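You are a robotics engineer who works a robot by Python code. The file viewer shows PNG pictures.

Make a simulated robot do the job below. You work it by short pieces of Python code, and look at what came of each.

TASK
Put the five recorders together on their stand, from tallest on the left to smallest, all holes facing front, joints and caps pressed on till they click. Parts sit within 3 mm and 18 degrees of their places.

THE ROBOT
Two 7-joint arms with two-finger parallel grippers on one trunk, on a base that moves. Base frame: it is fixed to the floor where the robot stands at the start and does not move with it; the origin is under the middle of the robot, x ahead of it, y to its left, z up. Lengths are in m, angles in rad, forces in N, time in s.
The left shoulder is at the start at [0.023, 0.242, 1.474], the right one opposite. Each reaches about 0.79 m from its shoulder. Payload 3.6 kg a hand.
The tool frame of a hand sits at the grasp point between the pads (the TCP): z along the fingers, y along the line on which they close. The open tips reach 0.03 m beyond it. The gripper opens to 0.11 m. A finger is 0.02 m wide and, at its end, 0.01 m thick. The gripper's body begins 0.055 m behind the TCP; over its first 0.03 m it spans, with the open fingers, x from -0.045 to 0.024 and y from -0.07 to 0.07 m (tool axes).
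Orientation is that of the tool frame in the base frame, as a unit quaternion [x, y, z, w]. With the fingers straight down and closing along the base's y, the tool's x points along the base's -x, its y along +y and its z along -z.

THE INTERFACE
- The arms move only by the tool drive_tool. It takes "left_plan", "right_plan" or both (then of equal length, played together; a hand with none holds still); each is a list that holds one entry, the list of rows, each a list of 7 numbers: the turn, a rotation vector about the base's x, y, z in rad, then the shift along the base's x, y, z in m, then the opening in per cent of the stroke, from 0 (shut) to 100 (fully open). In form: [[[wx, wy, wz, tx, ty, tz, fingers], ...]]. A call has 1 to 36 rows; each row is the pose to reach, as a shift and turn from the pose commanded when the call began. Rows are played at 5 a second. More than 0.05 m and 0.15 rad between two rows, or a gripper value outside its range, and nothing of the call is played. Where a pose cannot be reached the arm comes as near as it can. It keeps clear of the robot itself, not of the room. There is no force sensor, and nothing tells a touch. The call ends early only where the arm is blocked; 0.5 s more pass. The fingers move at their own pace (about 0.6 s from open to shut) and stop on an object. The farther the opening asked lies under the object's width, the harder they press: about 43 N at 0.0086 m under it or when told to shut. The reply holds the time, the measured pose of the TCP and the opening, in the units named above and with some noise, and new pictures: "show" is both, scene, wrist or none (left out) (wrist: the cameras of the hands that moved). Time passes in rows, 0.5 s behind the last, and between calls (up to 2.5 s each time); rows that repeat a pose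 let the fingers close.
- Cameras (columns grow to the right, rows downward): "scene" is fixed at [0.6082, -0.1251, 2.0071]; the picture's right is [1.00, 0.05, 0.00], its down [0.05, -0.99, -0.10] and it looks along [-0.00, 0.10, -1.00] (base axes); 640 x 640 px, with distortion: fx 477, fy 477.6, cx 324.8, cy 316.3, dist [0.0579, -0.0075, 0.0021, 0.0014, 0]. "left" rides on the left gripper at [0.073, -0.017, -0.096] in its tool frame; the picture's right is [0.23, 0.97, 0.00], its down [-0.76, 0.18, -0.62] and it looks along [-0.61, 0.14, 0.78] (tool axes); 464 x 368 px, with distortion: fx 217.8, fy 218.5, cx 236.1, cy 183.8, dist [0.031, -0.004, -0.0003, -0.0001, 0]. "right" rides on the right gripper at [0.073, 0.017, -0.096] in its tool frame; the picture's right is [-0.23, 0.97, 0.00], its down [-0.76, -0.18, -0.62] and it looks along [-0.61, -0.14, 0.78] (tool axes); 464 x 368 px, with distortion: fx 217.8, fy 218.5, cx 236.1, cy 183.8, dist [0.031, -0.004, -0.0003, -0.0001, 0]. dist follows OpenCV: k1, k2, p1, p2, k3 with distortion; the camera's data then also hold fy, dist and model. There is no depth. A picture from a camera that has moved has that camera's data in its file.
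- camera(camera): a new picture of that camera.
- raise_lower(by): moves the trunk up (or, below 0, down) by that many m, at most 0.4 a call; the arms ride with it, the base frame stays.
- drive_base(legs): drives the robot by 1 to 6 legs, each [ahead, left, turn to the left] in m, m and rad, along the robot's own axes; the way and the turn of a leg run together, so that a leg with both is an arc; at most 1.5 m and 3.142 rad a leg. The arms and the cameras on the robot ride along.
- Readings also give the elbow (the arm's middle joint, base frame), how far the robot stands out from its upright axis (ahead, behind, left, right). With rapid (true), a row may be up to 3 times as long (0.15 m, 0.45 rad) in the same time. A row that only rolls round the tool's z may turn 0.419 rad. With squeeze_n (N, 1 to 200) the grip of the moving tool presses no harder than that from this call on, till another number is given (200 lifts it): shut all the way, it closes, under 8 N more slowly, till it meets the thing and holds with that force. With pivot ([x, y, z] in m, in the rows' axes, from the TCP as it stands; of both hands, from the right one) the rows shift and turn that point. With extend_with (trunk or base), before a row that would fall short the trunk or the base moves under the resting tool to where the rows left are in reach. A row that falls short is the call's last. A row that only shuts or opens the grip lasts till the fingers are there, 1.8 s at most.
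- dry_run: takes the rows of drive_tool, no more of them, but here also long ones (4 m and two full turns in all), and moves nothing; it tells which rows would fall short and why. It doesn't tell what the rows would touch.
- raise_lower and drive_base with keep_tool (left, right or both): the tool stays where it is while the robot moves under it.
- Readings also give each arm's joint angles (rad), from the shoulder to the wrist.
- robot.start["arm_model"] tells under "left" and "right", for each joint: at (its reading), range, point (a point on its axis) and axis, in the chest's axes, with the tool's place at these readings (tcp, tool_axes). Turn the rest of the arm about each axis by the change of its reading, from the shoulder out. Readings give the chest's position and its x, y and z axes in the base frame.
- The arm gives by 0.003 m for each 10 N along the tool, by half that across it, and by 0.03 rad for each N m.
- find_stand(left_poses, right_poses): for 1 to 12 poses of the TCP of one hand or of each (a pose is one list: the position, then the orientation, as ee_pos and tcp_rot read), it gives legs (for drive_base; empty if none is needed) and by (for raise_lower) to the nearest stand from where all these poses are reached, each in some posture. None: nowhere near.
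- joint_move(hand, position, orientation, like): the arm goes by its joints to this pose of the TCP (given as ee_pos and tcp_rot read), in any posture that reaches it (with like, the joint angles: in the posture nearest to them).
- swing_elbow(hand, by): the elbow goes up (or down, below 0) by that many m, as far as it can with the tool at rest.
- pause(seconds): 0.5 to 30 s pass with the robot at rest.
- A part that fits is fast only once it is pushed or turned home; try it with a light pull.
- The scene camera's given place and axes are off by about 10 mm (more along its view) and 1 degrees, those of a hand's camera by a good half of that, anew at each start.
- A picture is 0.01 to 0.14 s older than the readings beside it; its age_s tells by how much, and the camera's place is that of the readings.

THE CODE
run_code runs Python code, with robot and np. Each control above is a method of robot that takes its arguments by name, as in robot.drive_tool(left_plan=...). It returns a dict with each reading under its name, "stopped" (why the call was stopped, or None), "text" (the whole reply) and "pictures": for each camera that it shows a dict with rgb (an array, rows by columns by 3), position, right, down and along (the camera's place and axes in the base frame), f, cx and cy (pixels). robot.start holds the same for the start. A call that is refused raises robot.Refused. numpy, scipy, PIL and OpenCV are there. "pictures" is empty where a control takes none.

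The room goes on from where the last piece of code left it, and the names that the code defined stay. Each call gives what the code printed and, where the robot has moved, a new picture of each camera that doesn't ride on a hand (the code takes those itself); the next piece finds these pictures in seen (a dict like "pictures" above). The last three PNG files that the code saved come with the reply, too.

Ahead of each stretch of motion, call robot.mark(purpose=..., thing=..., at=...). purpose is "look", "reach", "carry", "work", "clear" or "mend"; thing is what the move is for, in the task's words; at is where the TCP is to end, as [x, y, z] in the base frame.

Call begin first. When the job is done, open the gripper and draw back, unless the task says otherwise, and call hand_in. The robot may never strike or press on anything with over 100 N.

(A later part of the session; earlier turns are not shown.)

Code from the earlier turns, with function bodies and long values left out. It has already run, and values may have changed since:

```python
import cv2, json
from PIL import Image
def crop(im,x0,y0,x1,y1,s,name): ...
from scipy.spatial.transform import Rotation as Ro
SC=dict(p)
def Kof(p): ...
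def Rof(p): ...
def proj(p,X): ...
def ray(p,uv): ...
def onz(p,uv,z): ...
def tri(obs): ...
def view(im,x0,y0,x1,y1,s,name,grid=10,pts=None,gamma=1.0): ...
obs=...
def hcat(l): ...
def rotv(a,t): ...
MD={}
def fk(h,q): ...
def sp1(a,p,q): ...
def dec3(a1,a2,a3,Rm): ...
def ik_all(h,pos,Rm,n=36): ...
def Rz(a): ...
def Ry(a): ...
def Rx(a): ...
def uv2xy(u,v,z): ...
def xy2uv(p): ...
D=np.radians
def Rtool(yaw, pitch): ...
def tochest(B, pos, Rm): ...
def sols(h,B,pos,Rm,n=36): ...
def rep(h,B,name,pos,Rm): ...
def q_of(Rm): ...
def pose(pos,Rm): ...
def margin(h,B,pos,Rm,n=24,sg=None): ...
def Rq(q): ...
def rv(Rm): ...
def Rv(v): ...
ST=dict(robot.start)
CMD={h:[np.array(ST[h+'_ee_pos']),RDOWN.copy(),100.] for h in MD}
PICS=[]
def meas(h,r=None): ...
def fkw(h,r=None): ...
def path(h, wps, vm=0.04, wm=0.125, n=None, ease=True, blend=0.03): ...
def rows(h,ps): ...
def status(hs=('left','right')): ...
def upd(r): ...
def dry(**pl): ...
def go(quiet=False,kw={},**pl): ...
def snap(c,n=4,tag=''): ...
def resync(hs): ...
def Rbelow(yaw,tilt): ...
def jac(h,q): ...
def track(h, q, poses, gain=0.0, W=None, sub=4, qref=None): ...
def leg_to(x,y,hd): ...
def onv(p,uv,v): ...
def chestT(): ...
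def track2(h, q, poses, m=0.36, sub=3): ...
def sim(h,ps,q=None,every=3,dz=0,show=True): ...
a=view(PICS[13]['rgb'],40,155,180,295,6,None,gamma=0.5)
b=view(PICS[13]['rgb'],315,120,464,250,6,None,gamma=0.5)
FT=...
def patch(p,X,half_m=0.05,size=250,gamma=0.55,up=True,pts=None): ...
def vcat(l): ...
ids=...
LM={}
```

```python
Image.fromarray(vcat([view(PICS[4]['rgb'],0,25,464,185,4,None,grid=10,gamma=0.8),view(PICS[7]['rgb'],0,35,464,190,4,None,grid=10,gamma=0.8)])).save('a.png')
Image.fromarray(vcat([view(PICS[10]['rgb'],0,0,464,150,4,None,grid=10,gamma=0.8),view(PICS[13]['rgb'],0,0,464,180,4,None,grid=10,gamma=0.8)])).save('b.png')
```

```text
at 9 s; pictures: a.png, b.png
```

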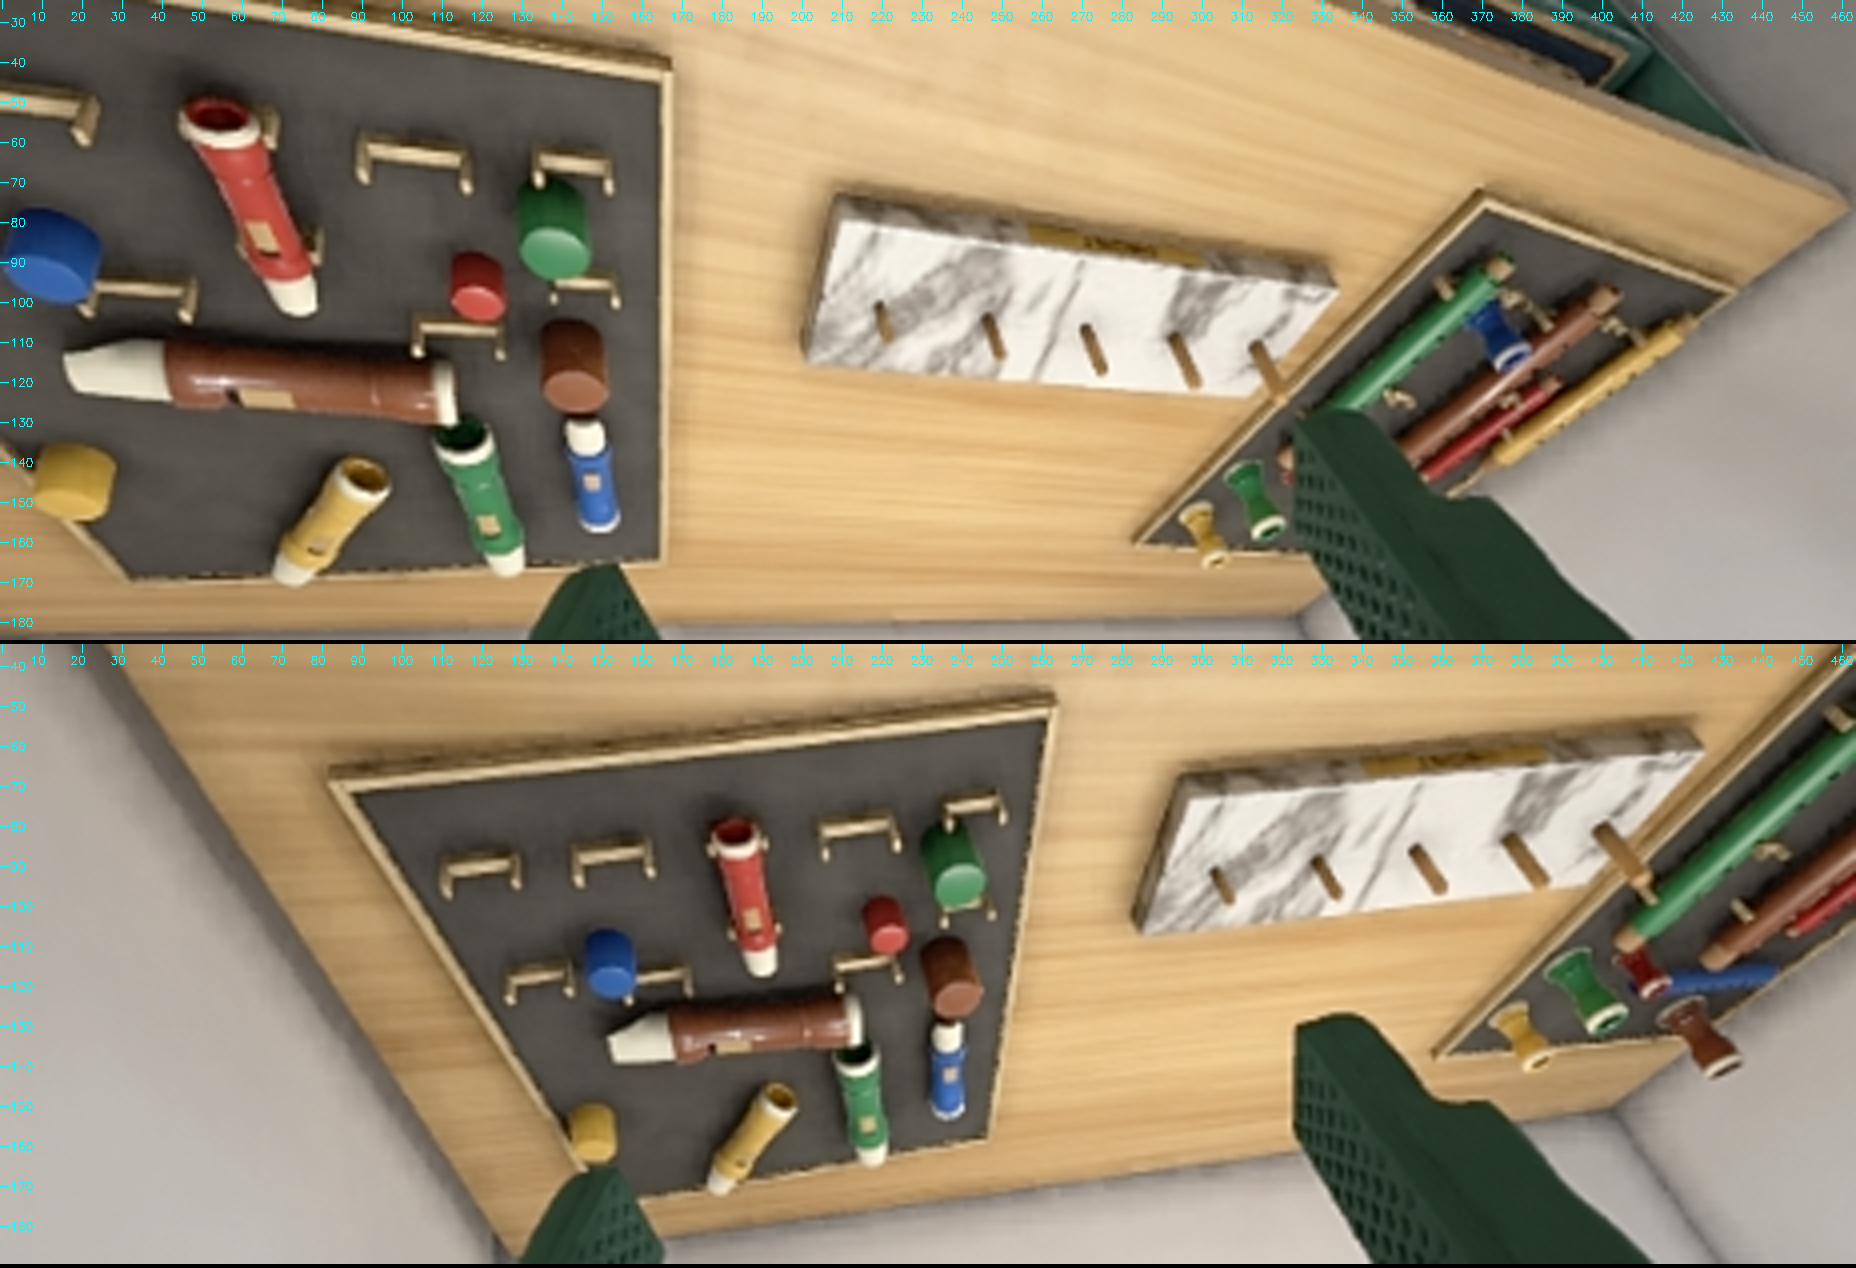

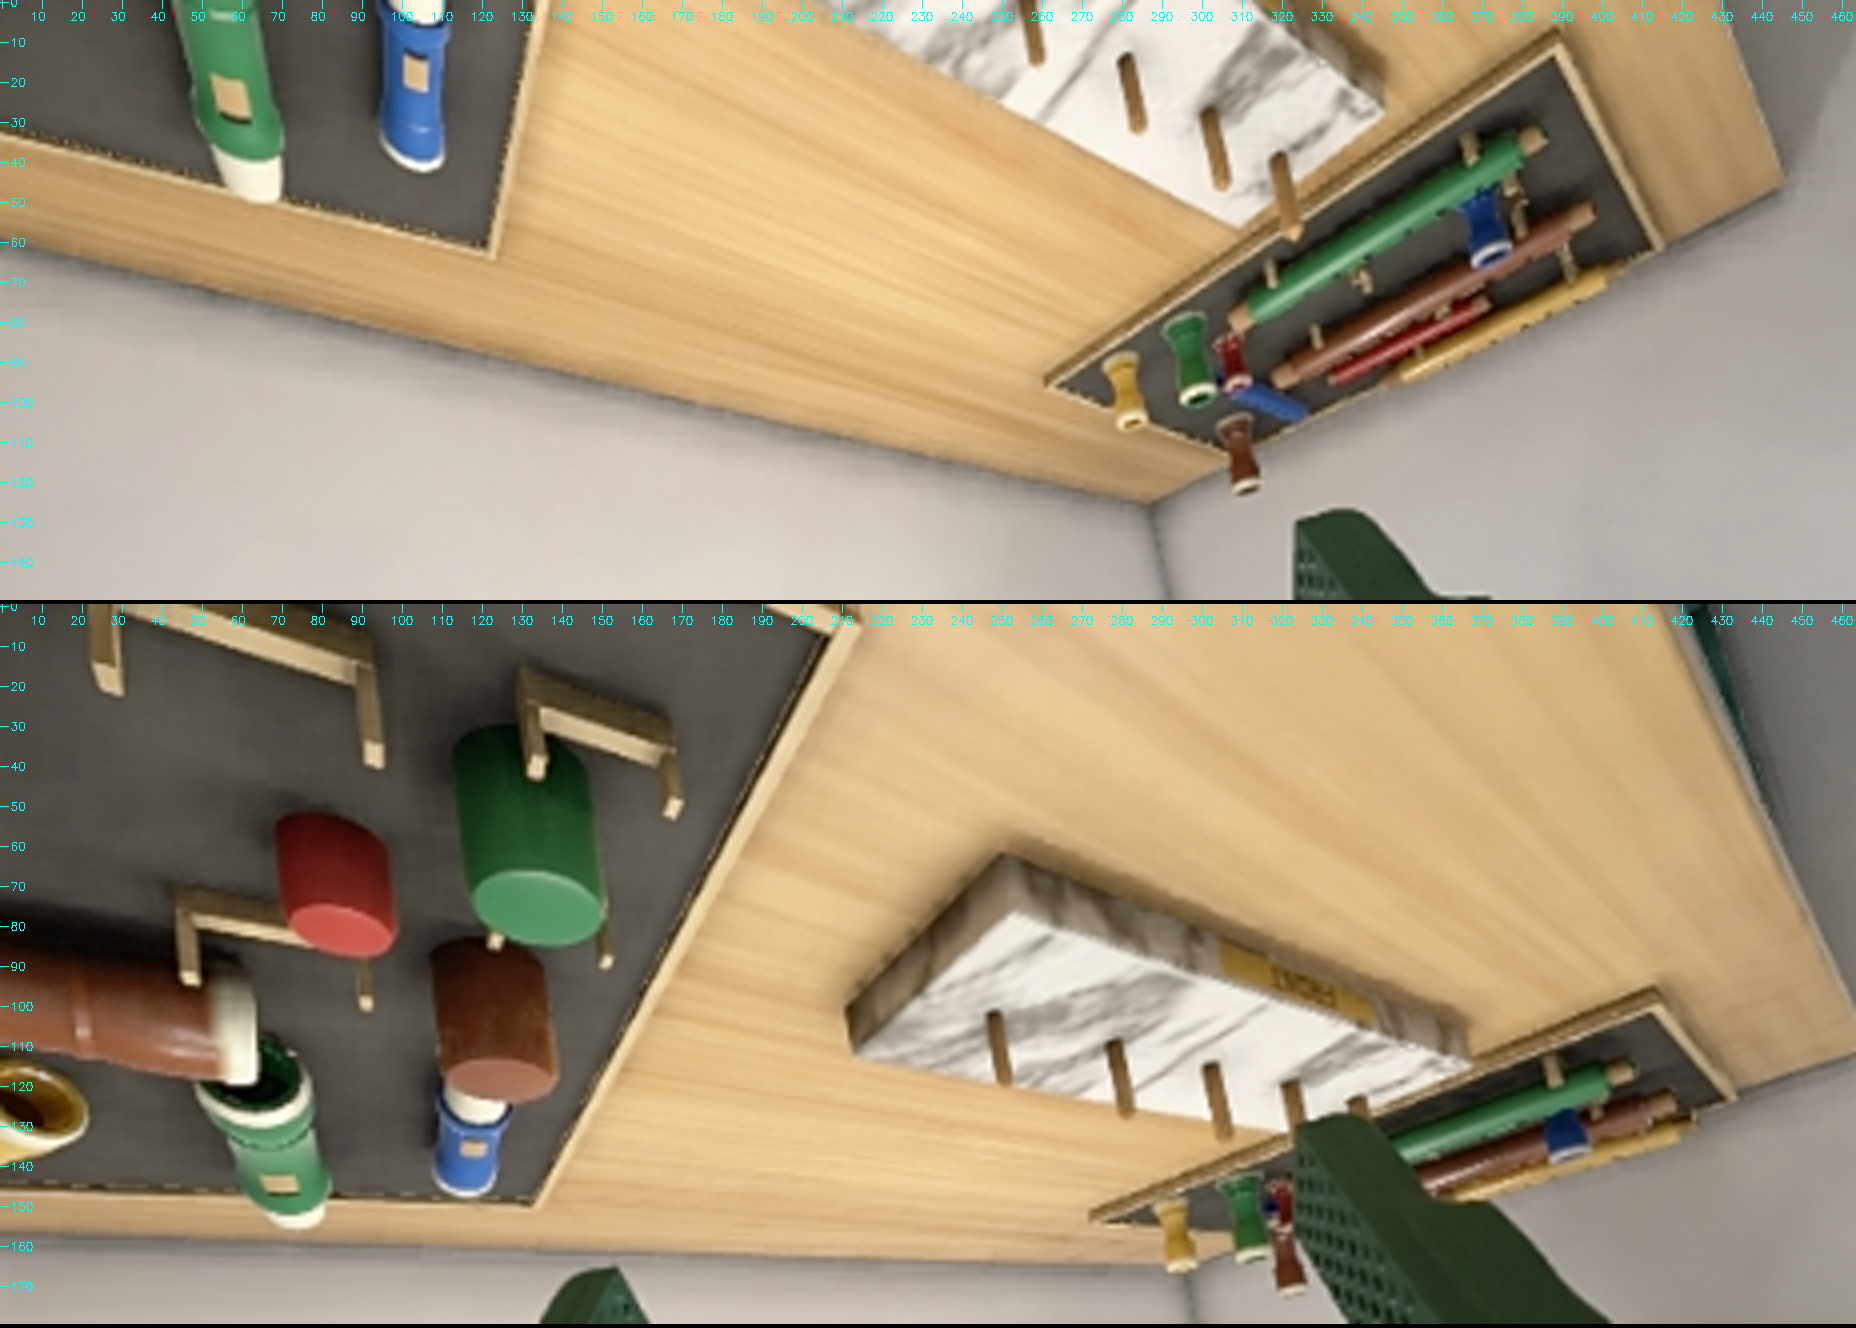

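```python
from scipy.optimize import least_squares
OB=[]  # (pic id, name, uv, sigma)
def add(i,d,s=1,x0=0,y0=0,ox=0,oy=0,sig=0.5):
    for k,(X,Y) in d.items(): OB.append([i,k,np.array([(X-ox)/s-0.5*(s>1)+x0,(Y-oy)/s-0.5*(s>1)+y0]),sig])
add(4,dict(RFL=(672,72),RBL=(665,563),RBR=(130,584),SFR=(839,218),SFL=(1339,288),SBR=(811,363),SBL=(1247,396),p4=(887,339),p3=(999,356),p2=(1102,371),p1=(1194,384),p0=(1279,398),cG=(556,253),cR=(478,303),cN=(576,392),lR=(262,238),lG=(488,524),lB=(592,482),lN=(268,399),fY=(1216,560),fG=(1271,532),fB=(1516,361),LFR=(1485,198),LFL=(1737,292),LBR=(1134,545)),4,0,25)
add(7,dict(RFL=(1057,708),RFR=(330,779),RBL=(992,1140),SFR=(1190,802),SFL=(1705,751),SBR=(1143,935),p4=(1229,900),p3=(1334,894),p2=(1440,888),p1=(1541,882),p0=(1640,877),cG=(960,886),cR=(887,939),cN=(958,998),cB=(612,981),lR=(753,919),lG=(868,1125),lB=(950,1075),lN=(735,1047),fY=(1537,1062),fG=(1609,1022),fR=(1658,987),fN=(1722,1069),LBR=(1434,1057)),4,0,35,0,644)
add(10,dict(RBL=(495,260),SFL=(1384,113),SBL=(1238,227),p3=(1036,61),p2=(1138,128),p1=(1221,185),p0=(1292,234),lG=(231,95),lB=(416,73),fY=(1132,421),fG=(1198,399),fR=(1239,385),fN=(1246,488),fB=(1492,258),LFR=(1560,44),LFL=(1667,247),LBR=(1045,384)),4)
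add(13,dict(RFL=(862,626),RBL=(537,1207),SFR=(1014,911),SBR=(855,1054),SFL=(1472,1060),p4=(1004,1083),p3=(1126,1114),p2=(1223,1136),cG=(538,908),cR=(339,930),cN=(501,1080),lG=(281,1183),lB=(474,1148)),4,0,0,0,604)
add(1,dict(RFR=(248,202.5),RFL=(398,139.5),cB=(298.3,225),lR=(328.2,205.8),lN=(329,233.3),SBR=(450.5,180)))
add(2,dict(RFL=(50,240),RBL=(779,54),RBR=(967,719),RFR=(212,925),cG=(214,319),cR=(314,369),cN=(378,272),cB=(392,703),lR=(285,545),lG=(670,324),lB=(559,212),lN=(490,553)),5,280,385,sig=0.35)
add(2,dict(SFL=(135,122),SBL=(361,80),SBR=(512,857),SFR=(282,903),p0=(258,154),p1=(289,317),p2=(321,478),p3=(353,639),p4=(383,802)),6,255,245,sig=0.35)
add(2,dict(LFL=(184,182),LBL=(893,116),LBR=(962,717),LFR=(242,790),fN=(842,199),fG=(739,632),fY=(856,634),fR=(711,532),fB=(346,563)),5,200,90,sig=0.35)
add(0,dict(LFL=(263,158.5),fB=(133.5,198.2)))
add(3,dict(LFL=(801,226),LBL=(641,587),fB=(375,229),fN=(557,601),SBL=(156,276)),3)
add(6,dict(LBR=(1135,445),LBL=(1523,478),fG=(1169,363),fY=(1162,431),fR=(1266,345),fN=(1463,491),SBL=(1028,153)),3,130,0,934)
add(6,dict(p0=(242,41),p1=(146,35),p2=(49,30)),2,sig=0.8)
add(9,dict(LBR=(268,985),LBL=(661,1099),fG=(337,879),fY=(312,966),fR=(446,883),fN=(615,1090)),3,100,0,0,694)
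add(12,dict(LBR=(969,1201),fG=(1042,1149),fY=(1017,1226),fR=(1209,1132)),3,154,0,934,694)
n0=len(OB)
H=lambda pre,l,s=0:{'%s%d'%(pre,i+s):x for i,x in enumerate(l) if x}
add(3,H('gr',[(280,156),(286,198),(290,233),(294,274),(298,307),(301,336)]),3)
add(3,H('br',[(509,246),(504,285),(500,318),(495,357),(491,387),(487,415)]),3)
add(3,H('ye',[(706,303),(696,329),(688,352),(678,381),(669,402),(661,423)]),3)
add(6,H('gr',[(1190,18),(1189,87),(1188,136),(1187,182)],2),3,130,0,934)
add(6,H('br',[(1437,76),(1419,146),(1406,196),(1394,241)],2),3,130,0,934)
add(6,H('ye',[(1716,13),(1692,60),(1665,118),(1644,160),(1625,198)],1),3,130,0,934)
add(6,H('bl',[(1376,379),(1399,381),(1420,382),(1449,383),(1473,384),(1494,385)]),3,130,0,934)
add(9,H('bl',[(548,949),(572,958),(595,966),(622,974),(644,981),(665,987)]),3,100,0,0,694)
add(9,dict(br4=(636,728),br5=(610,785),ye4=(888,742),ye5=(856,785)),3,100,0,0,694)
add(12,dict(gr4=(1141,745),gr5=(1122,838),br2=(1677,737),br3=(1580,867),br4=(1517,951),br5=(1466,1019)),3,154,0,934,694)
add(12,H('bl',[(1357,1187),(1389,1194),None,(1458,1209),(1488,1216),(1518,1222)]),3,154,0,934,694)
for k,o in obs.items():
    if k[:2] in('br','ye'): add(0,{k:o[0][1]});add(2,{k:o[1][1]})
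add(0,H('gr',[(112,202.2),(116,211.8),(119,219.2),(121.7,226.3)],2))
add(2,H('gr',[(266.8,225.7),(275.2,225.1),(283.4,224.3),(293.5,223.3),(301.8,222.5),(310.1,221.7)]))
add(2,H('bl',[(349.8,168),(348.7,162),(348,155.7),(347,148.4),(346.3,142.5),(345.5,136.3)]))
def darkc(im,uv,r):
    g=im.astype(float).max(2);uv=np.array(uv,float)
    for it in range(6):
        ys,xs=np.mgrid[-r:r:15j,-r:r:15j];m=xs**2+ys**2<=r*r
        v=cv2.remap(g.astype(np.float32),(xs+uv[0]).astype(np.float32),(ys+uv[1]).astype(np.float32),cv2.INTER_CUBIC)
        w=np.maximum(0,v[m].min()+0.55*(np.percentile(v[m],70)-v[m].min())-v)*m
        uv=uv+np.array([(w*xs).sum(),(w*ys).sum()])/w.sum()
    return uv
for o in OB[n0:]:
    r=2 if o[0] in(0,2,3) or o[1][:2]=='bl' else (3 if o[0]!=12 else 6)
    u=darkc(PICS[o[0]]['rgb'],o[2],r)
    if np.linalg.norm(u-o[2])<1: o[2]=u;o[3]=0.25
SCR={'left':[(17,273),(117.7,281.7),(316,301.7),(386.7,309.5)],'right':[(69,299.5),(134,290.5),(316.7,267.7),(407.7,257.3)]}
Image.fromarray(vcat([hcat([view(PICS[i]['rgb'],int(u[0])-17,int(u[1])-14,int(u[0])+17,int(u[1])+14,12,None,grid=5,gamma=0.45,pts=[u]) for u in SCR[c]]) for c,i in [('left',12),('right',13)]])).save('a.png')
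TIP={'left':[(132.7,133.3),(134.7,159.5),(309.3,166.7),(297.6,188.7)],'right':[(153.6,165.2),(165.6,186.5),(323.6,130),(323,157)]}
print(len(OB))
```

```text
240
at 9 s; pictures: a.png
```

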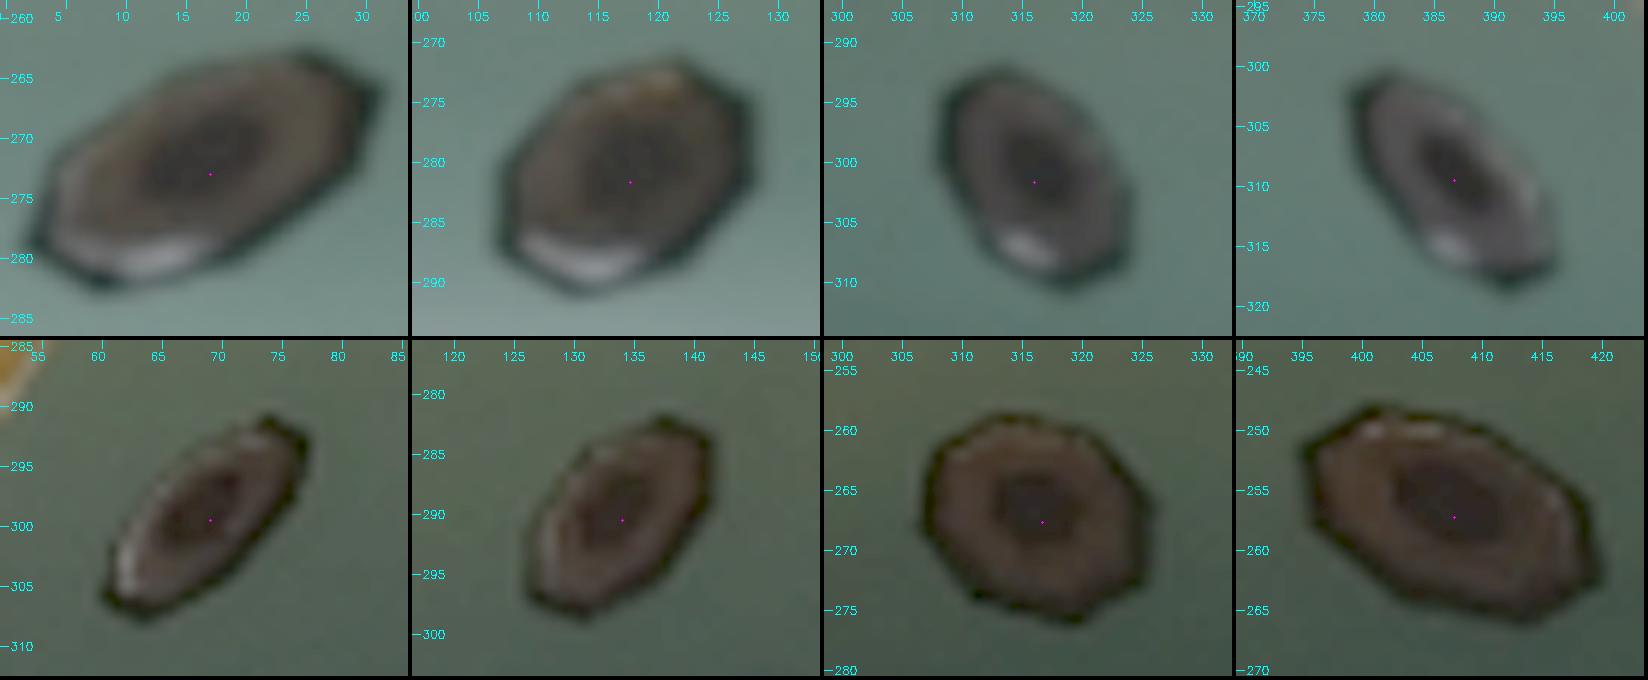

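```python
SCR={'left':[(16.5,271.9),(117.4,280.8),(316.3,300.6),(386.9,308.9)],'right':[(68.3,298.5),(133.4,289.5),(316.2,266.6),(407.1,256.2)]}
NOM={}
for c,sg in [('left',-1),('right',1)]:
    Rs=Ro.from_matrix([p[k][1].T@Rof(p).T for p in PICS if p['cam']==c for k in('meas','fk')]).mean().as_matrix()
    NOM[c]=(np.array([0.0728,sg*0.0171,-0.096]),Rs);print(Rs.T)
def toolpose(p):
    t,Rm=NOM[p['cam']];Rt=Rof(p).T@Rm.T;return p['position']-Rt@t,Rt
def pcam(Xc,p):
    x=Xc[:,0]/Xc[:,2];y=Xc[:,1]/Xc[:,2];k1,k2,p1,p2,k3=p['dist'];r2=x*x+y*y;f=1+k1*r2+k2*r2*r2
    return np.c_[(x*f+2*p1*x*y+p2*(r2+2*x*x))*p['f']+p['cx'],(y*f+p1*(r2+2*y*y)+2*p2*x*y)*p['fy']+p['cy']]
def proj(p,X): return pcam((np.atleast_2d(np.array(X,float))-p['position'])@Rof(p).T,p)
CAL={'left':np.zeros(6),'right':np.zeros(6),'scene':np.zeros(6)}
def campose(p,cal,dp=np.zeros(6)):
    if p['cam']=='scene': return p['position']+cal[:3],Rv(cal[3:])@Rof(p).T
    t,Rt=toolpose(p);t=t+dp[:3];Rt=Rv(dp[3:])@Rt;tn,Rn=NOM[p['cam']]
    return t+Rt@(tn+cal[:3]),Rt@Rv(cal[3:])@Rn
def C(i,dp=None):
    p=PICS[i] if isinstance(i,(int,np.integer)) else i
    t,Rm=campose(p,CAL[p['cam']],p.get('dp',np.zeros(6)) if dp is None else dp)
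    q=dict(p);q['position']=t;q['right'],q['down'],q['along']=Rm.T;return q
def BA_run(sp=0.0006,sr=0.0015,verbose=True):
    global PTS,GR
    from scipy.sparse import lil_matrix
    names=sorted({o[1] for o in OB if sum(x[1]==o[1] for x in OB)>1});ni={k:i for i,k in enumerate(names)}
    ids=sorted({o[0] for o in OB});hid=[i for i in ids if PICS[i]['cam']!='scene']
    X0=np.array([tri([(C(o[0]),o[2]) for o in OB if o[1]==k])[0] for k in names])
    G={i:[o for o in OB if o[0]==i and o[1] in ni] for i in ids}
    GI={i:(np.array([ni[o[1]] for o in G[i]]),np.array([o[2] for o in G[i]]),np.array([o[3] for o in G[i]])) for i in ids}
    g0=np.array([0.024,-0.07,0.05,0.028,0.01,0.03,0.055])
    cams=['left','right','scene'];nh=len(hid)
    def res(x,det=False):
        cal=dict(zip(cams,x[:18].reshape(3,6)));g=x[18:25];dp=x[25:25+6*nh].reshape(-1,6);X=x[25+6*nh:].reshape(-1,3);out=[];dd={}
        for i in ids:
            p=PICS[i];t,Rm=campose(p,cal[p['cam']],dp[hid.index(i)] if i in hid else None);ix,uv,sg=GI[i]
            e=pcam((X[ix]-t)@Rm,p)-uv;dd[i]=e;z=e/sg[:,None];n=np.linalg.norm(z,axis=1,keepdims=True)
            out.append((z/(1+(n/3)**2)**0.25).ravel())
        for c,i in [('left',0),('right',1)]:
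            tn,Rn=NOM[c];t=tn+cal[c][:3];Rm=Rv(cal[c][3:])@Rn
            S=np.array([[g[0],y,g[1]] for y in(-g[2],-g[3],g[3],g[2])]+[[g[4],-g[6],g[5]],[-g[4],-g[6],g[5]],[g[4],g[6],g[5]],[-g[4],g[6],g[5]]])
            e=pcam((S-t)@Rm,PICS[i])-np.array(SCR[c]+TIP[c]);dd[c]=e;out.append((e/np.array([.2]*4+[.5]*4)[:,None]).ravel())
        out+=[(g[4:]-g0[4:])/[0.001,0.001,0.0003],[(g[0]-0.024)/0.003]]
        out+=[cal[c]/np.repeat([0.005,0.01] if c!='scene' else [0.015,0.02],3) for c in cams]
        out.append((dp/np.repeat([sp,sr],3)).ravel())
        return dd if det else np.concatenate(out)
    x0=np.r_[CAL['left'],CAL['right'],CAL['scene'],g0,np.zeros(6*nh),X0.ravel()]
    s=least_squares(res,x0,x_scale=0.001,method='lm');x=s.x
    for c,v in zip(cams,x[:18].reshape(3,6)): CAL[c]=v
    sd=np.sqrt(np.diag(np.linalg.inv(s.jac.T@s.jac)))
    PTS=dict(zip(names,x[25+6*nh:].reshape(-1,3)));GR=x[18:25]
    for i,d in zip(hid,x[25:25+6*nh].reshape(-1,6)): PICS[i]['dp']=d
    print('cost',s.cost,len(s.fun)-len(x))
    for k,c in enumerate(cams): print(c,CAL[c]*1e3,'sd',np.round(sd[6*k:6*k+6]*1e3,1))
    print('grip',GR)
    dd=res(x,True)
    if verbose:
        for i in ids: print(i,'rms %.2f'%np.sqrt((dd[i]**2).mean()),np.round(PICS[i].get('dp',np.zeros(1))*1e3,1),[(o[1],np.round(e,1).tolist()) for o,e in zip(G[i],dd[i]) if np.linalg.norm(e)>1.2])
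        print(np.round(dd['left'],1).tolist(),np.round(dd['right'],1).tolist())
BA_run()
for k,v in PTS.items(): print(k,v)
```

```text
[[ 0.2274  0.9738  0.0004]
 [-0.7617  0.1781 -0.623 ]
 [-0.6067  0.1413  0.7823]]
[[-0.2276  0.9738  0.0005]
 [-0.7614 -0.1776 -0.6235]
 [-0.607  -0.1423  0.7818]]
cost 87.92545152799019 347
left [ 4.8176  8.2691  3.9698 -2.5951  7.212  13.6109] sd [0.4 0.1 0.8 0.7 1.8 1. ]
right [ 3.9433  0.1884  0.49   -1.6459  2.3415  1.4097] sd [0.4 0.2 0.8 0.7 1.5 1. ]
scene [-5.8801  0.1262  4.8253  6.1898 -6.0891  7.233 ] sd [4.6 3.1 1.5 2.3 3.9 1.1]
grip [ 0.0227 -0.065   0.0461  0.0253  0.0095  0.0281  0.0556]
0 rms 0.11 [-0.1  0.6  0.6 -0.6 -0.8  1.3] []
1 rms 0.25 [ 0.3  0.4  0.4  1.  -1.2 -0. ] []
2 rms 0.19 [0.] []
3 rms 0.12 [ 0.6  0.  -0.6  0.7 -0.4  0.4] []
4 rms 0.30 [ 0.3 -0.3  0.  -1.4 -1.   0. ] []
6 rms 0.31 [-0.3 -0.2  0.  -1.4  0.4  0.3] [('p1', [-1.1, 0.6])]
7 rms 0.34 [-0.1 -0.2  0.1  0.6  0.  -1.9] []
9 rms 0.24 [-0.6  0.1  0.   0.2  1.7  0.3] []
10 rms 0.32 [-0.5  0.  -0.8 -1.2  0.8  0.5] []
12 rms 0.19 [ 0.  -0.2  0.3  0.3  0.6 -1. ] []
13 rms 0.29 [ 0.3 -0.1 -0.2  0.9 -0.1 -0.2] []
[[-0.1, 0.0], [0.1, -0.2], [0.2, 0.2], [-0.2, 0.0], [0.1, -0.1], [0.3, 0.8], [-0.5, 0.1], [0.0, -0.1]] [[0.0, 0.0], [0.0, 0.1], [-0.1, -0.1], [0.0, 0.1], [0.1, 0.1], [0.1, 0.1], [-0.1, -0.2], [0.0, -0.6]]
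LBL [0.7165 0.5569 0.7862]
LBR [0.7672 0.2311 0.7887]
LFL [0.3412 0.4966 0.7903]
LFR [0.393  0.1703 0.7917]
RBL [ 0.8917 -0.1826  0.7913]
RBR [ 0.9891 -0.4942  0.7896]
RFL [ 0.5299 -0.2936  0.792 ]
RFR [ 0.6283 -0.608   0.7892]
SBL [0.5686 0.1502 0.801 ]
SBR [ 0.65   -0.1753  0.8017]
SFL [0.4738 0.127  0.8005]
SFR [ 0.5561 -0.2008  0.8022]
bl0 [0.6465 0.3923 0.8065]
bl1 [0.6443 0.4094 0.8063]
bl2 [0.6413 0.4247 0.8083]
bl3 [0.6376 0.4454 0.8051]
bl4 [0.635  0.4622 0.8044]
bl5 [0.6319 0.478  0.8042]
br0 [0.4268 0.3438 0.8204]
br1 [0.4513 0.3474 0.8204]
br2 [0.4744 0.351  0.8205]
br3 [0.5038 0.3556 0.8206]
br4 [0.528  0.3595 0.8205]
br5 [0.5524 0.3636 0.8206]
cB [ 0.7087 -0.4963  0.8142]
cG [ 0.6141 -0.323   0.8215]
cN [ 0.6925 -0.2964  0.8256]
cR [ 0.6647 -0.3466  0.8104]
fB [0.4453 0.2777 0.8385]
fG [0.6453 0.2486 0.853 ]
fN [0.6863 0.4703 0.8597]
fR [0.6296 0.307  0.8294]
fY [0.705  0.2527 0.8435]
gr0 [0.4425 0.2226 0.8196]
gr1 [0.4644 0.2259 0.8187]
gr2 [0.4845 0.2289 0.8186]
gr3 [0.5104 0.2331 0.8187]
gr4 [0.5318 0.2367 0.8189]
gr5 [0.5531 0.24   0.819 ]
lB [ 0.7816 -0.2654  0.8107]
lG [ 0.8363 -0.3148  0.8151]
lN [ 0.7522 -0.4245  0.819 ]
lR [ 0.6542 -0.4269  0.8171]
p0 [0.5296 0.107  0.8498]
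p1 [0.5462 0.0413 0.8435]
p2 [ 0.563  -0.0243  0.8383]
p3 [ 0.5799 -0.0906  0.8344]
p4 [ 0.5959 -0.1565  0.83  ]
ye0 [0.4024 0.4634 0.8153]
ye1 [0.421  0.4661 0.8161]
ye2 [0.4389 0.4691 0.8159]
ye3 [0.4616 0.4726 0.8165]
ye4 [0.4805 0.4758 0.8163]
ye5 [0.4993 0.4787 0.8163]
at 9 s; pictures: none, as the robot has not moved
```

```python
FR=D(14.1)
ORD=['N','G','Y','B','R']
PEG={k:PTS['p%d'%i].copy() for i,k in enumerate(ORD)}
ZS=0.801;ZF=0.784
def solsw(h,pos,Rm,n=72):
    c,Cm=chestT();return [(q,Cm@e+c) for q,e in ik_all(h,Cm.T@(np.array(pos)-c),Cm.T@Rm,n)]
def simseq(h,q,seq,start=None,every=100):
    save=CMD[h];CMD[h]=start or list(save)
    try:
        for name,wps in seq:
            ps=path(h,wps);c,Cm=chestT()
            Q=track2(h,q,[(Cm.T@(pp-c),Cm.T@Rm) for pp,Rm,g in ps],sub=2);q=Q[-1]
            F=[fk(h,x) for x in Q];E=np.array([xy2uv(Cm@f[2][3]+c) for f in F]);err=max(np.linalg.norm(Cm@f[0]+c-p_[0])+0.1*np.linalg.norm(rv(Cm@f[1]@p_[1].T)) for f,p_ in zip(F,ps))
            rng=MD[h]['rng'];mg=np.minimum(Q-rng[:,0],rng[:,1]-Q).min(0)
            print('%-8s n%2d'%(name,len(ps)),' '.join('%5.2f'%x for x in q),'| elb',np.round(E[-1],2),'v %.2f..%.2f zmin %.2f'%(E[:,1].min(),E[:,1].max(),E[:,2].min()),'marg j%d %.2f'%(mg.argmin()+1,mg.min()),'err %.3f'%err)
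            CMD[h]=ps[-1]
    finally: CMD[h]=save
    return q
UP=np.array([0,0,1.])
RF=Rbelow(FR,D(15))
seq=[]
for k in ['G','Y','R','N']:
    f=PTS['f'+k];g=f+UP*0.005;hgt=f[2]-ZF
    t=np.r_[PEG[k][:2],ZS+hgt+0.005]
    seq+=[('pick'+k,[(g+UP*0.07,RF,50),(g,RF,50)]),('put'+k,[(g+UP*0.09,RF,0),(t+UP*0.07,RF,0),(t,RF,0)]),('up',[(t+UP*0.06,RF,50)])]
qn=np.array(ST['left_joint angles'])
simseq('left',qn,seq)
for q,e in solsw('left',*CMD['left'][:2],n=36):
    if q[5]<0 and q[1]<1.4: print(np.round(q,2),np.round(xy2uv(e),3))
```

```text
pickG    n 6  0.31  0.89 -0.40  1.67  1.19 -1.63  1.33 | elb [0.41 0.3  1.07] v 0.30..0.37 zmin 1.07 marg j4 0.42 err 0.000
putG     n12  0.48  0.60 -0.83  2.00  1.19 -2.15  2.13 | elb [0.42 0.21 1.02] v 0.21..0.32 zmin 1.02 marg j4 0.38 err 0.000
up       n 4  0.58  0.63 -0.81  2.13  1.48 -2.42  2.36 | elb [0.44 0.21 1.04] v 0.21..0.21 zmin 1.02 marg j4 0.39 err 0.000
pickY    n10  0.52  0.77 -0.46  1.36  1.15 -1.58  1.15 | elb [0.44 0.26 1.06] v 0.22..0.28 zmin 1.04 marg j4 0.40 err 0.000
putY     n14  0.59  0.41 -0.92  1.81  1.14 -2.16  2.15 | elb [0.43 0.15 1.01] v 0.14..0.27 zmin 1.01 marg j6 0.42 err 0.000
up       n 4  0.66  0.41 -0.87  1.93  1.41 -2.46  2.36 | elb [0.45 0.14 1.03] v 0.14..0.15 zmin 1.02 marg j6 0.40 err 0.000
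pickR    n12  0.17  0.99 -0.35  1.61  1.19 -1.41  1.17 | elb [0.39 0.33 1.09] v 0.16..0.35 zmin 1.03 marg j6 0.43 err 0.000
putR     n18  0.82  0.03 -1.05  1.25  1.01 -1.95  2.07 | elb [0.44 0.01 1.04] v 0.01..0.35 zmin 1.04 marg j2 0.43 err 0.000
up       n 3  0.84  0.03 -0.97  1.39  1.16 -2.22  2.20 | elb [0.44 0.01 1.05] v 0.01..0.01 zmin 1.04 marg j2 0.43 err 0.000
pickN    n20  0.44  1.01 -0.26  0.97  1.41 -1.34  0.50 | elb [0.43 0.32 1.11] v 0.03..0.35 zmin 1.04 marg j2 0.48 err 0.000
putN     n16  0.35  0.81 -0.73  2.15  1.19 -2.03  2.05 | elb [0.41 0.28 1.05] v 0.28..0.38 zmin 1.05 marg j4 0.24 err 0.000
up       n 4  0.46  0.86 -0.71  2.27  1.47 -2.26  2.24 | elb [0.43 0.28 1.07] v 0.28..0.28 zmin 1.05 marg j4 0.24 err 0.000
[ 0.13  0.29  0.4   2.15  1.43 -2.74  1.42] [0.321 0.192 0.969]
[ 0.07  0.42  0.32  2.15  1.46 -2.61  1.47] [0.323 0.234 0.983]
[ 0.02  0.57  0.25  2.15  1.47 -2.46  1.5 ] [0.328 0.272 1.004]
[-0.02  0.71  0.19  2.15  1.47 -2.3   1.53] [0.336 0.306 1.03 ]
[-0.05  0.86  0.12  2.15  1.47 -2.14  1.55] [0.346 0.334 1.06 ]
[-0.07  1.01  0.04  2.15  1.46 -1.97  1.57] [0.358 0.357 1.095]
[-0.06  1.15 -0.06  2.15  1.45 -1.8   1.59] [0.372 0.373 1.133]
[-0.01  1.3  -0.2   2.15  1.44 -1.64  1.62] [0.388 0.382 1.173]
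[ 2.11 -0.05  2.53  2.15 -0.86 -0.67 -1.66] [ 0.51  -0.001  1.379]
[ 2.02 -0.16  2.43  2.15 -0.85 -0.83 -1.48] [ 0.502 -0.035  1.353]
[ 1.91 -0.27  2.31  2.15 -0.8  -0.99 -1.32] [ 0.492 -0.064  1.322]
[ 1.79 -0.36  2.18  2.15 -0.74 -1.16 -1.17] [ 0.48  -0.086  1.288]
[ 0.69 -0.4   1.02  2.15  0.25 -2.33  0.09] [ 0.368 -0.045  1.028]
[ 0.56 -0.31  0.89  2.15  0.48 -2.49  0.35] [ 0.354 -0.013  1.002]
[ 0.45 -0.21  0.77  2.15  0.73 -2.64  0.62] [0.342 0.024 0.982]
[ 0.35 -0.1   0.66  2.15  0.99 -2.76  0.9 ] [0.333 0.064 0.969]
[ 0.26  0.02  0.56  2.15  1.22 -2.85  1.16] [0.326 0.106 0.962]
[ 0.19  0.15  0.48  2.15  1.37 -2.84  1.33] [0.322 0.15  0.962]
at 9 s; pictures: none, as the robot has not moved
```

```python
def tcp_est(h,p=None):
    # best estimate of the present tool pose from the three readings
    ts=[meas(h),fkw(h)[:2]]
    if p is not None: ts+= [toolpose(p)]*2
    return np.mean([t[0] for t in ts],0),Ro.from_matrix([t[1] for t in ts]).mean().as_matrix()
def circ(c,r,ax=UP,n=40):
    ax=ax/np.linalg.norm(ax);a=np.cross(ax,[1,0,0.] if abs(ax[0])<0.9 else [0,1.,0]);a/=np.linalg.norm(a);b=np.cross(ax,a);t=np.arange(n)*2*np.pi/n
    return c+r*(np.outer(np.cos(t),a)+np.outer(np.sin(t),b))
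for h,i in [('left',12),('right',13)]: CMD[h][0],CMD[h][1]=tcp_est(h,PICS[i])
f=PTS['fG'];g=f-RF[:,2]*0.008
robot.mark(purpose='reach',thing='green foot joint',at=g.tolist())
go(left=path('left',[(g+UP*0.04,RF,48)]))
p=snap('left',4,'preG');print(p['id'],(tcp_est('left',p)[0]-CMD['left'][0])*1e3)
view(p['rgb'],120,30,360,250,4,'a.png',gamma=0.7,pts=proj(C(p),np.r_[circ(f,0.0145),circ(PTS['fY'],0.0125),circ(PTS['fR'],0.01),[f]]));
```

```text
left pos [0.6447 0.2477 0.9004] err mm [ 1.4 -0.4 -0.3] rot err [-0.001 -0.003 -0.002] w 0.0528 
   q [0.332, 0.967, -0.389, 1.782, 1.309, -1.731, 1.426] elbow uv [0.416 0.316 1.088]
t 10.7 base [0.1108, -0.0574, -0.244] chest [0.1404, -0.0674, 1.2656]
15 [ 0.375  -0.3129 -0.5527]
at 11 s; pictures: scene, a.png
```

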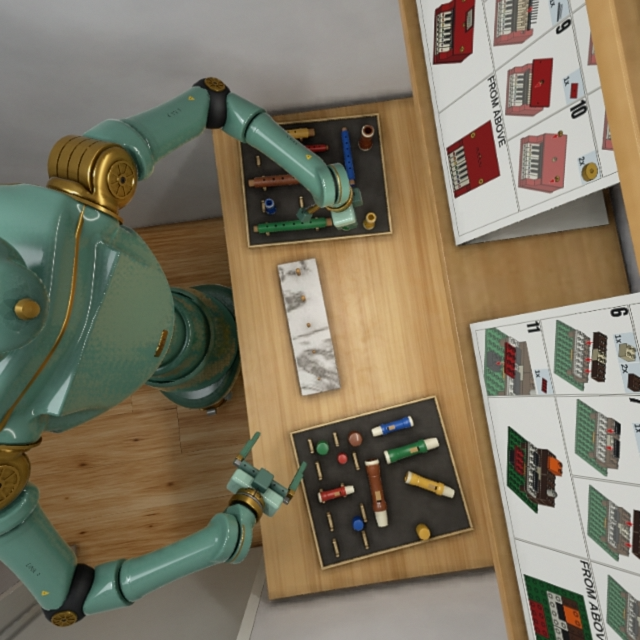

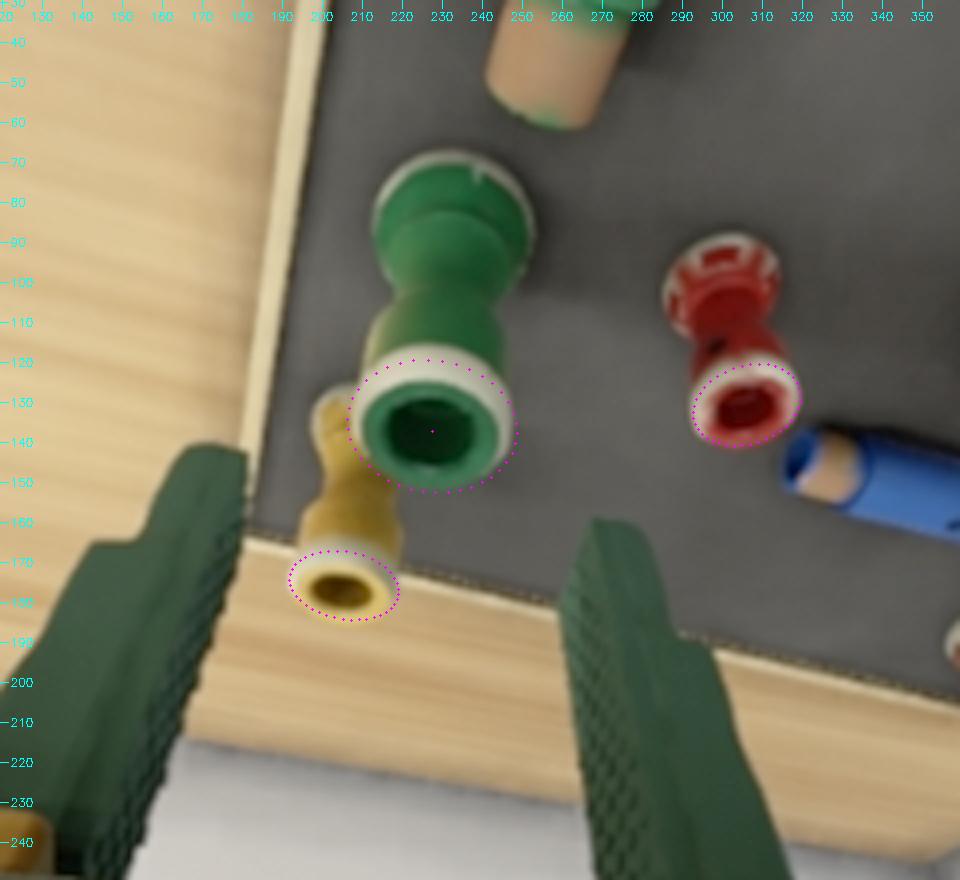

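```python
l=[patch(C(i),PTS['fR']-UP*0.018,0.028,440,0.5) for i in [15,12,7,10]]
l2=[patch(C(i),PTS[k]-UP*0.025,0.04,440,0.5) for i,k in [(15,'fG'),(15,'fY'),(0,'fB'),(3,'fN')]]
Image.fromarray(vcat([hcat(l),hcat(l2)])).save('a.png')
print(p['rgb'][112:120,295:303].reshape(8,-1))
```

```text
[[65  8  5 66  8  5 65  7  6 64  7  5 63  7  5 64  8  6 65  8  5 68  9  6]
 [63  9  6 63  9  7 61  9  7 58  8  6 56  8  6 57  8  6 60  8  6 66  8  5]
 [61 12  9 59 10  8 54  9  7 47  8  6 43  7  5 44  6  5 51  6  4 63  7  5]
 [57 12  9 53 10  8 44  9  7 34  6  4 29  4  3 31  2  1 45  4  3 62  8  6]
 [55 13 10 48 10  7 35  6  4 24  3  1 23  2  1 31  3  1 48  6  4 65  9  7]
 [52 12  9 45  8  6 32  4  2 27  2  0 32  4  2 44  8  5 59 12  8 71 13  9]
 [56 12  9 49  9  6 40  5  2 41  6  3 48 10  6 60 17 11 73 23 16 81 26 18]
 [59 12  9 55 10  6 53 10  5 58 16  9 68 26 18 80 36 26 89 44 34 95 49 37]]
at 11 s; pictures: a.png
```

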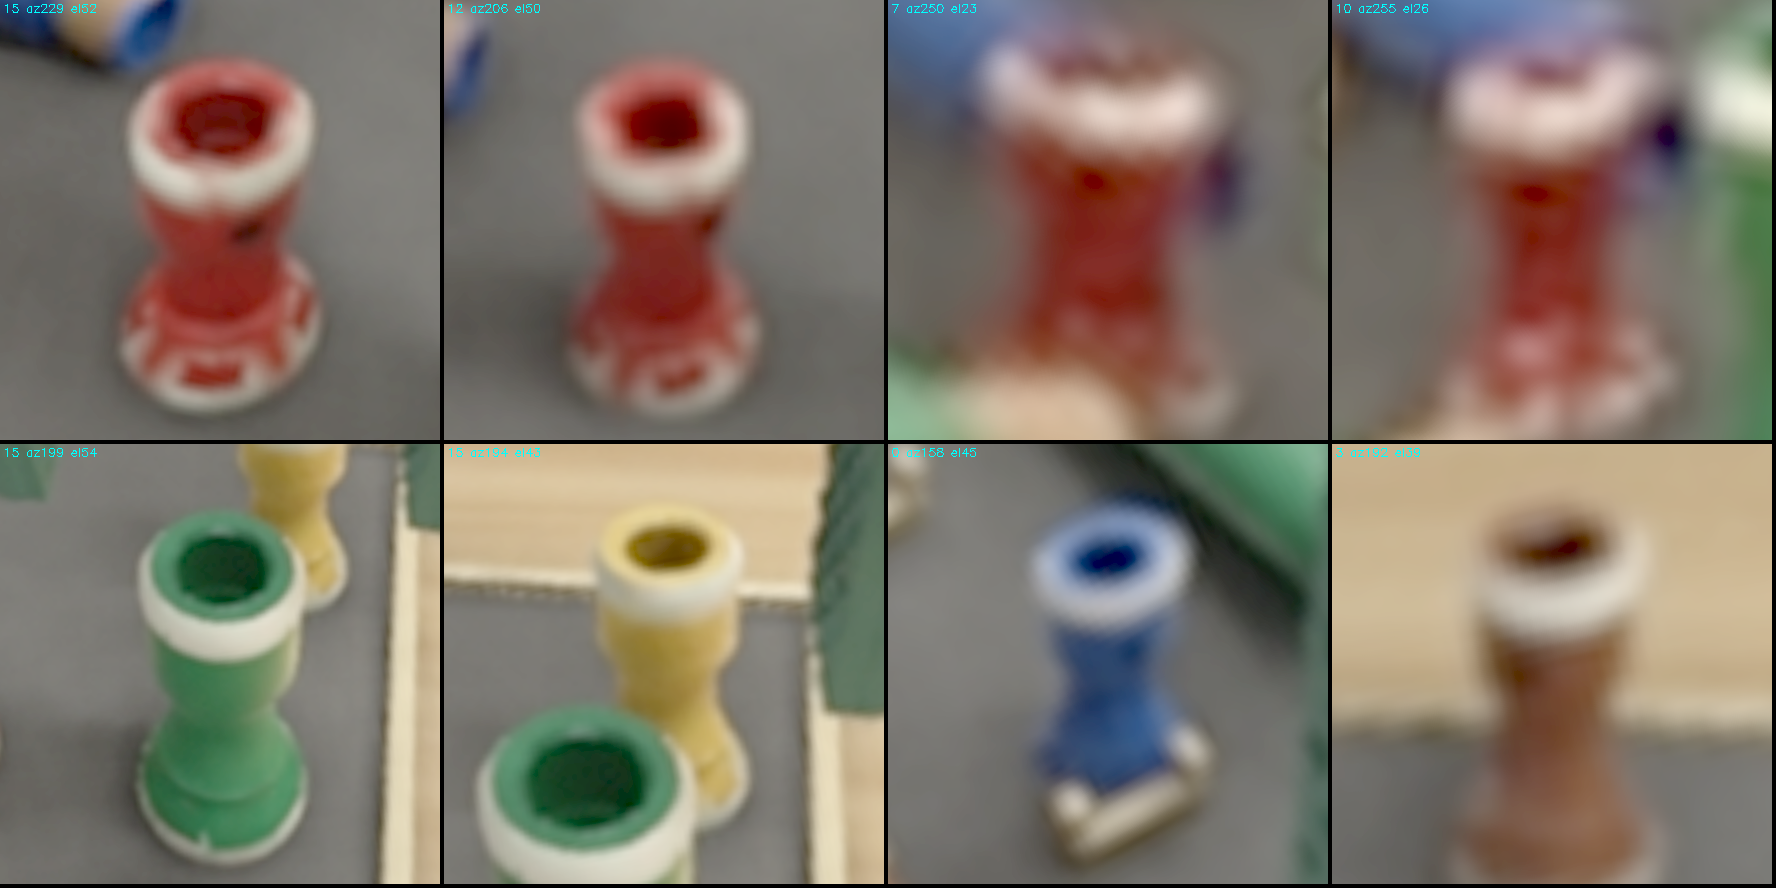

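```python
def grip(h,g,n=1): return [[CMD[h][0].copy(),CMD[h][1].copy(),g]]*n
def then(ps,g,n=1): return ps+[[ps[-1][0],ps[-1][1],g]]*n
ps=path('left',[(g,RF,48)],vm=0.025)
ps=then(then(ps,48,1),0,1)
go(left=ps)
p=snap('left',6,'gripG');print(p['id'],(tcp_est('left',p)[0]-CMD['left'][0])*1e3)
a=view(p['rgb'],120,60,360,260,4,None,gamma=0.6)
b=patch(C(p),PTS['fR']-UP*0.018,0.028,600,0.5)
Image.fromarray(hcat([a,b])).save('a.png')
```

```text
left pos [0.6433 0.2481 0.8594] err mm [-0.   0.  -1.3] rot err [ 0.    -0.005  0.001] w 0.0269 
   q [0.3, 0.909, -0.412, 1.696, 1.197, -1.62, 1.353] elbow uv [0.408 0.308 1.072]
t 12.7 base [0.1108, -0.0574, -0.244] chest [0.1405, -0.0674, 1.2656]
16 [-0.5236  0.3318 -0.9625]
at 13 s; pictures: scene, a.png
```

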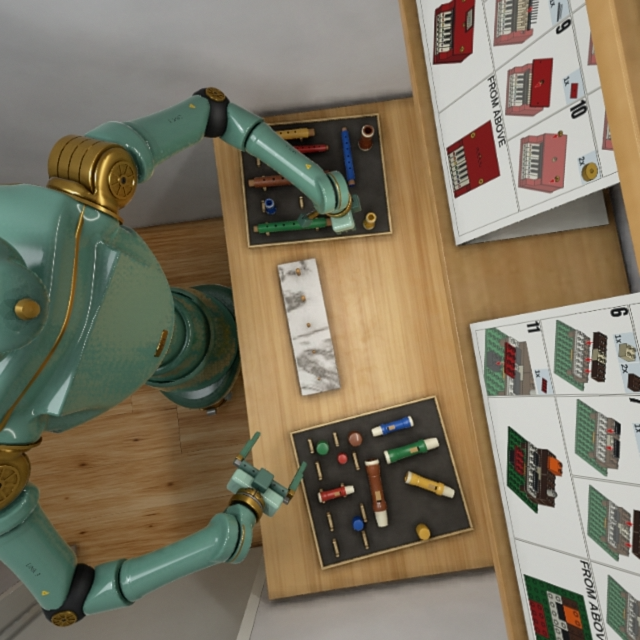

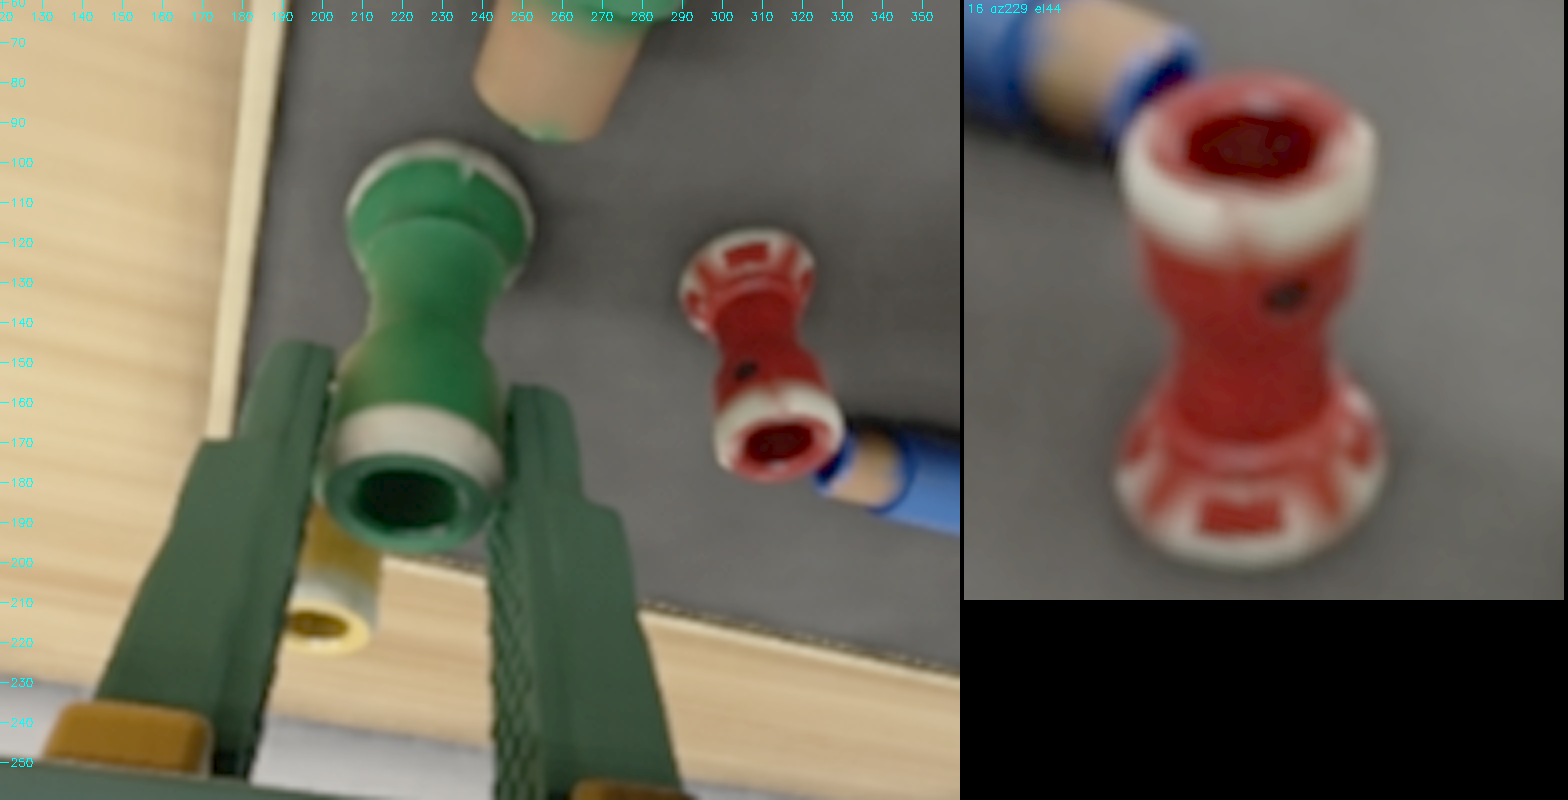

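```python
gG=CMD['left'][0].copy()
def campos(h,pos=None,Rm=None):
    pos=CMD[h][0] if pos is None else pos;Rm=CMD[h][1] if Rm is None else Rm
    return pos+Rm@(NOM[h][0]+CAL[h][:3])
def vcam(h,pos,Rm):
    p=dict(PICS[0 if h=='left' else 1]);p['position']=campos(h,pos,Rm);p['right'],p['down'],p['along']=(Rm@Rv(CAL[h][3:])@NOM[h][1]).T;return p
cR=campos('right');Y=Rz(D(14));WP2=cR+Y@(CMD['right'][0]-cR);WR2=Y@CMD['right'][1]
print(xy2uv(WP2),proj(vcam('right',WP2,WR2),[PEG[k] for k in ORD]+[PEG[k]+UP*0.09 for k in ORD]).round().tolist())
offG=gG-np.r_[PTS['fG'][:2],ZF]   # TCP from the foot's bottom centre
def over(k,zb,yaw,off,R0): return np.r_[PEG[k][:2],zb]+Rz(yaw)@off,Rz(yaw)@R0
qn=np.array(ST['left_joint angles'])
seq=[('carry',[(gG+UP*0.085,Rz(D(-15))@RF,0),(*over('G',0.865,D(-120),offG,RF),0)])]
for y in [-150,-180,-210,-240,-270,-290]: seq.append((str(y),[(*over('G',0.85,D(y),offG,RF),0)]))
simseq('left',qn,seq);
```

```text
[ 0.4158 -0.3997  0.9505] [[283.0, 157.0], [269.0, 152.0], [252.0, 145.0], [229.0, 138.0], [200.0, 127.0], [290.0, 193.0], [277.0, 192.0], [259.0, 190.0], [237.0, 188.0], [209.0, 186.0]]
carry    n19  0.60  0.76 -0.68  1.99  1.79 -2.03 -0.09 | elb [0.45 0.24 1.07] v 0.24..0.33 zmin 1.07 marg j4 0.50 err 0.000
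-150     n 6  0.65  0.69 -0.72  1.86  1.91 -2.17 -0.56 | elb [0.46 0.22 1.06] v 0.22..0.24 zmin 1.06 marg j4 0.54 err 0.000
-180     n 6  0.73  0.64 -0.79  1.79  2.04 -2.37 -0.92 | elb [0.47 0.2  1.07] v 0.20..0.22 zmin 1.06 marg j6 0.49 err 0.000
-210     n 6  0.81  0.60 -0.90  1.75  2.12 -2.51 -1.28 | elb [0.49 0.18 1.07] v 0.18..0.20 zmin 1.07 marg j6 0.34 err 0.000
-240     n 6  0.91  0.61 -1.06  1.77  2.09 -2.51 -1.71 | elb [0.5  0.17 1.09] v 0.17..0.18 zmin 1.08 marg j6 0.33 err 0.000
-270     n 6  0.95  0.61 -1.16  1.84  2.00 -2.51 -2.16 | elb [0.5  0.17 1.1 ] v 0.17..0.17 zmin 1.09 marg j6 0.34 err 0.000
-290     n 5  0.93  0.62 -1.17  1.90  1.91 -2.51 -2.48 | elb [0.5  0.18 1.09] v 0.17..0.18 zmin 1.09 marg j6 0.35 err 0.000
at 13 s; pictures: none, as the robot has not moved
```

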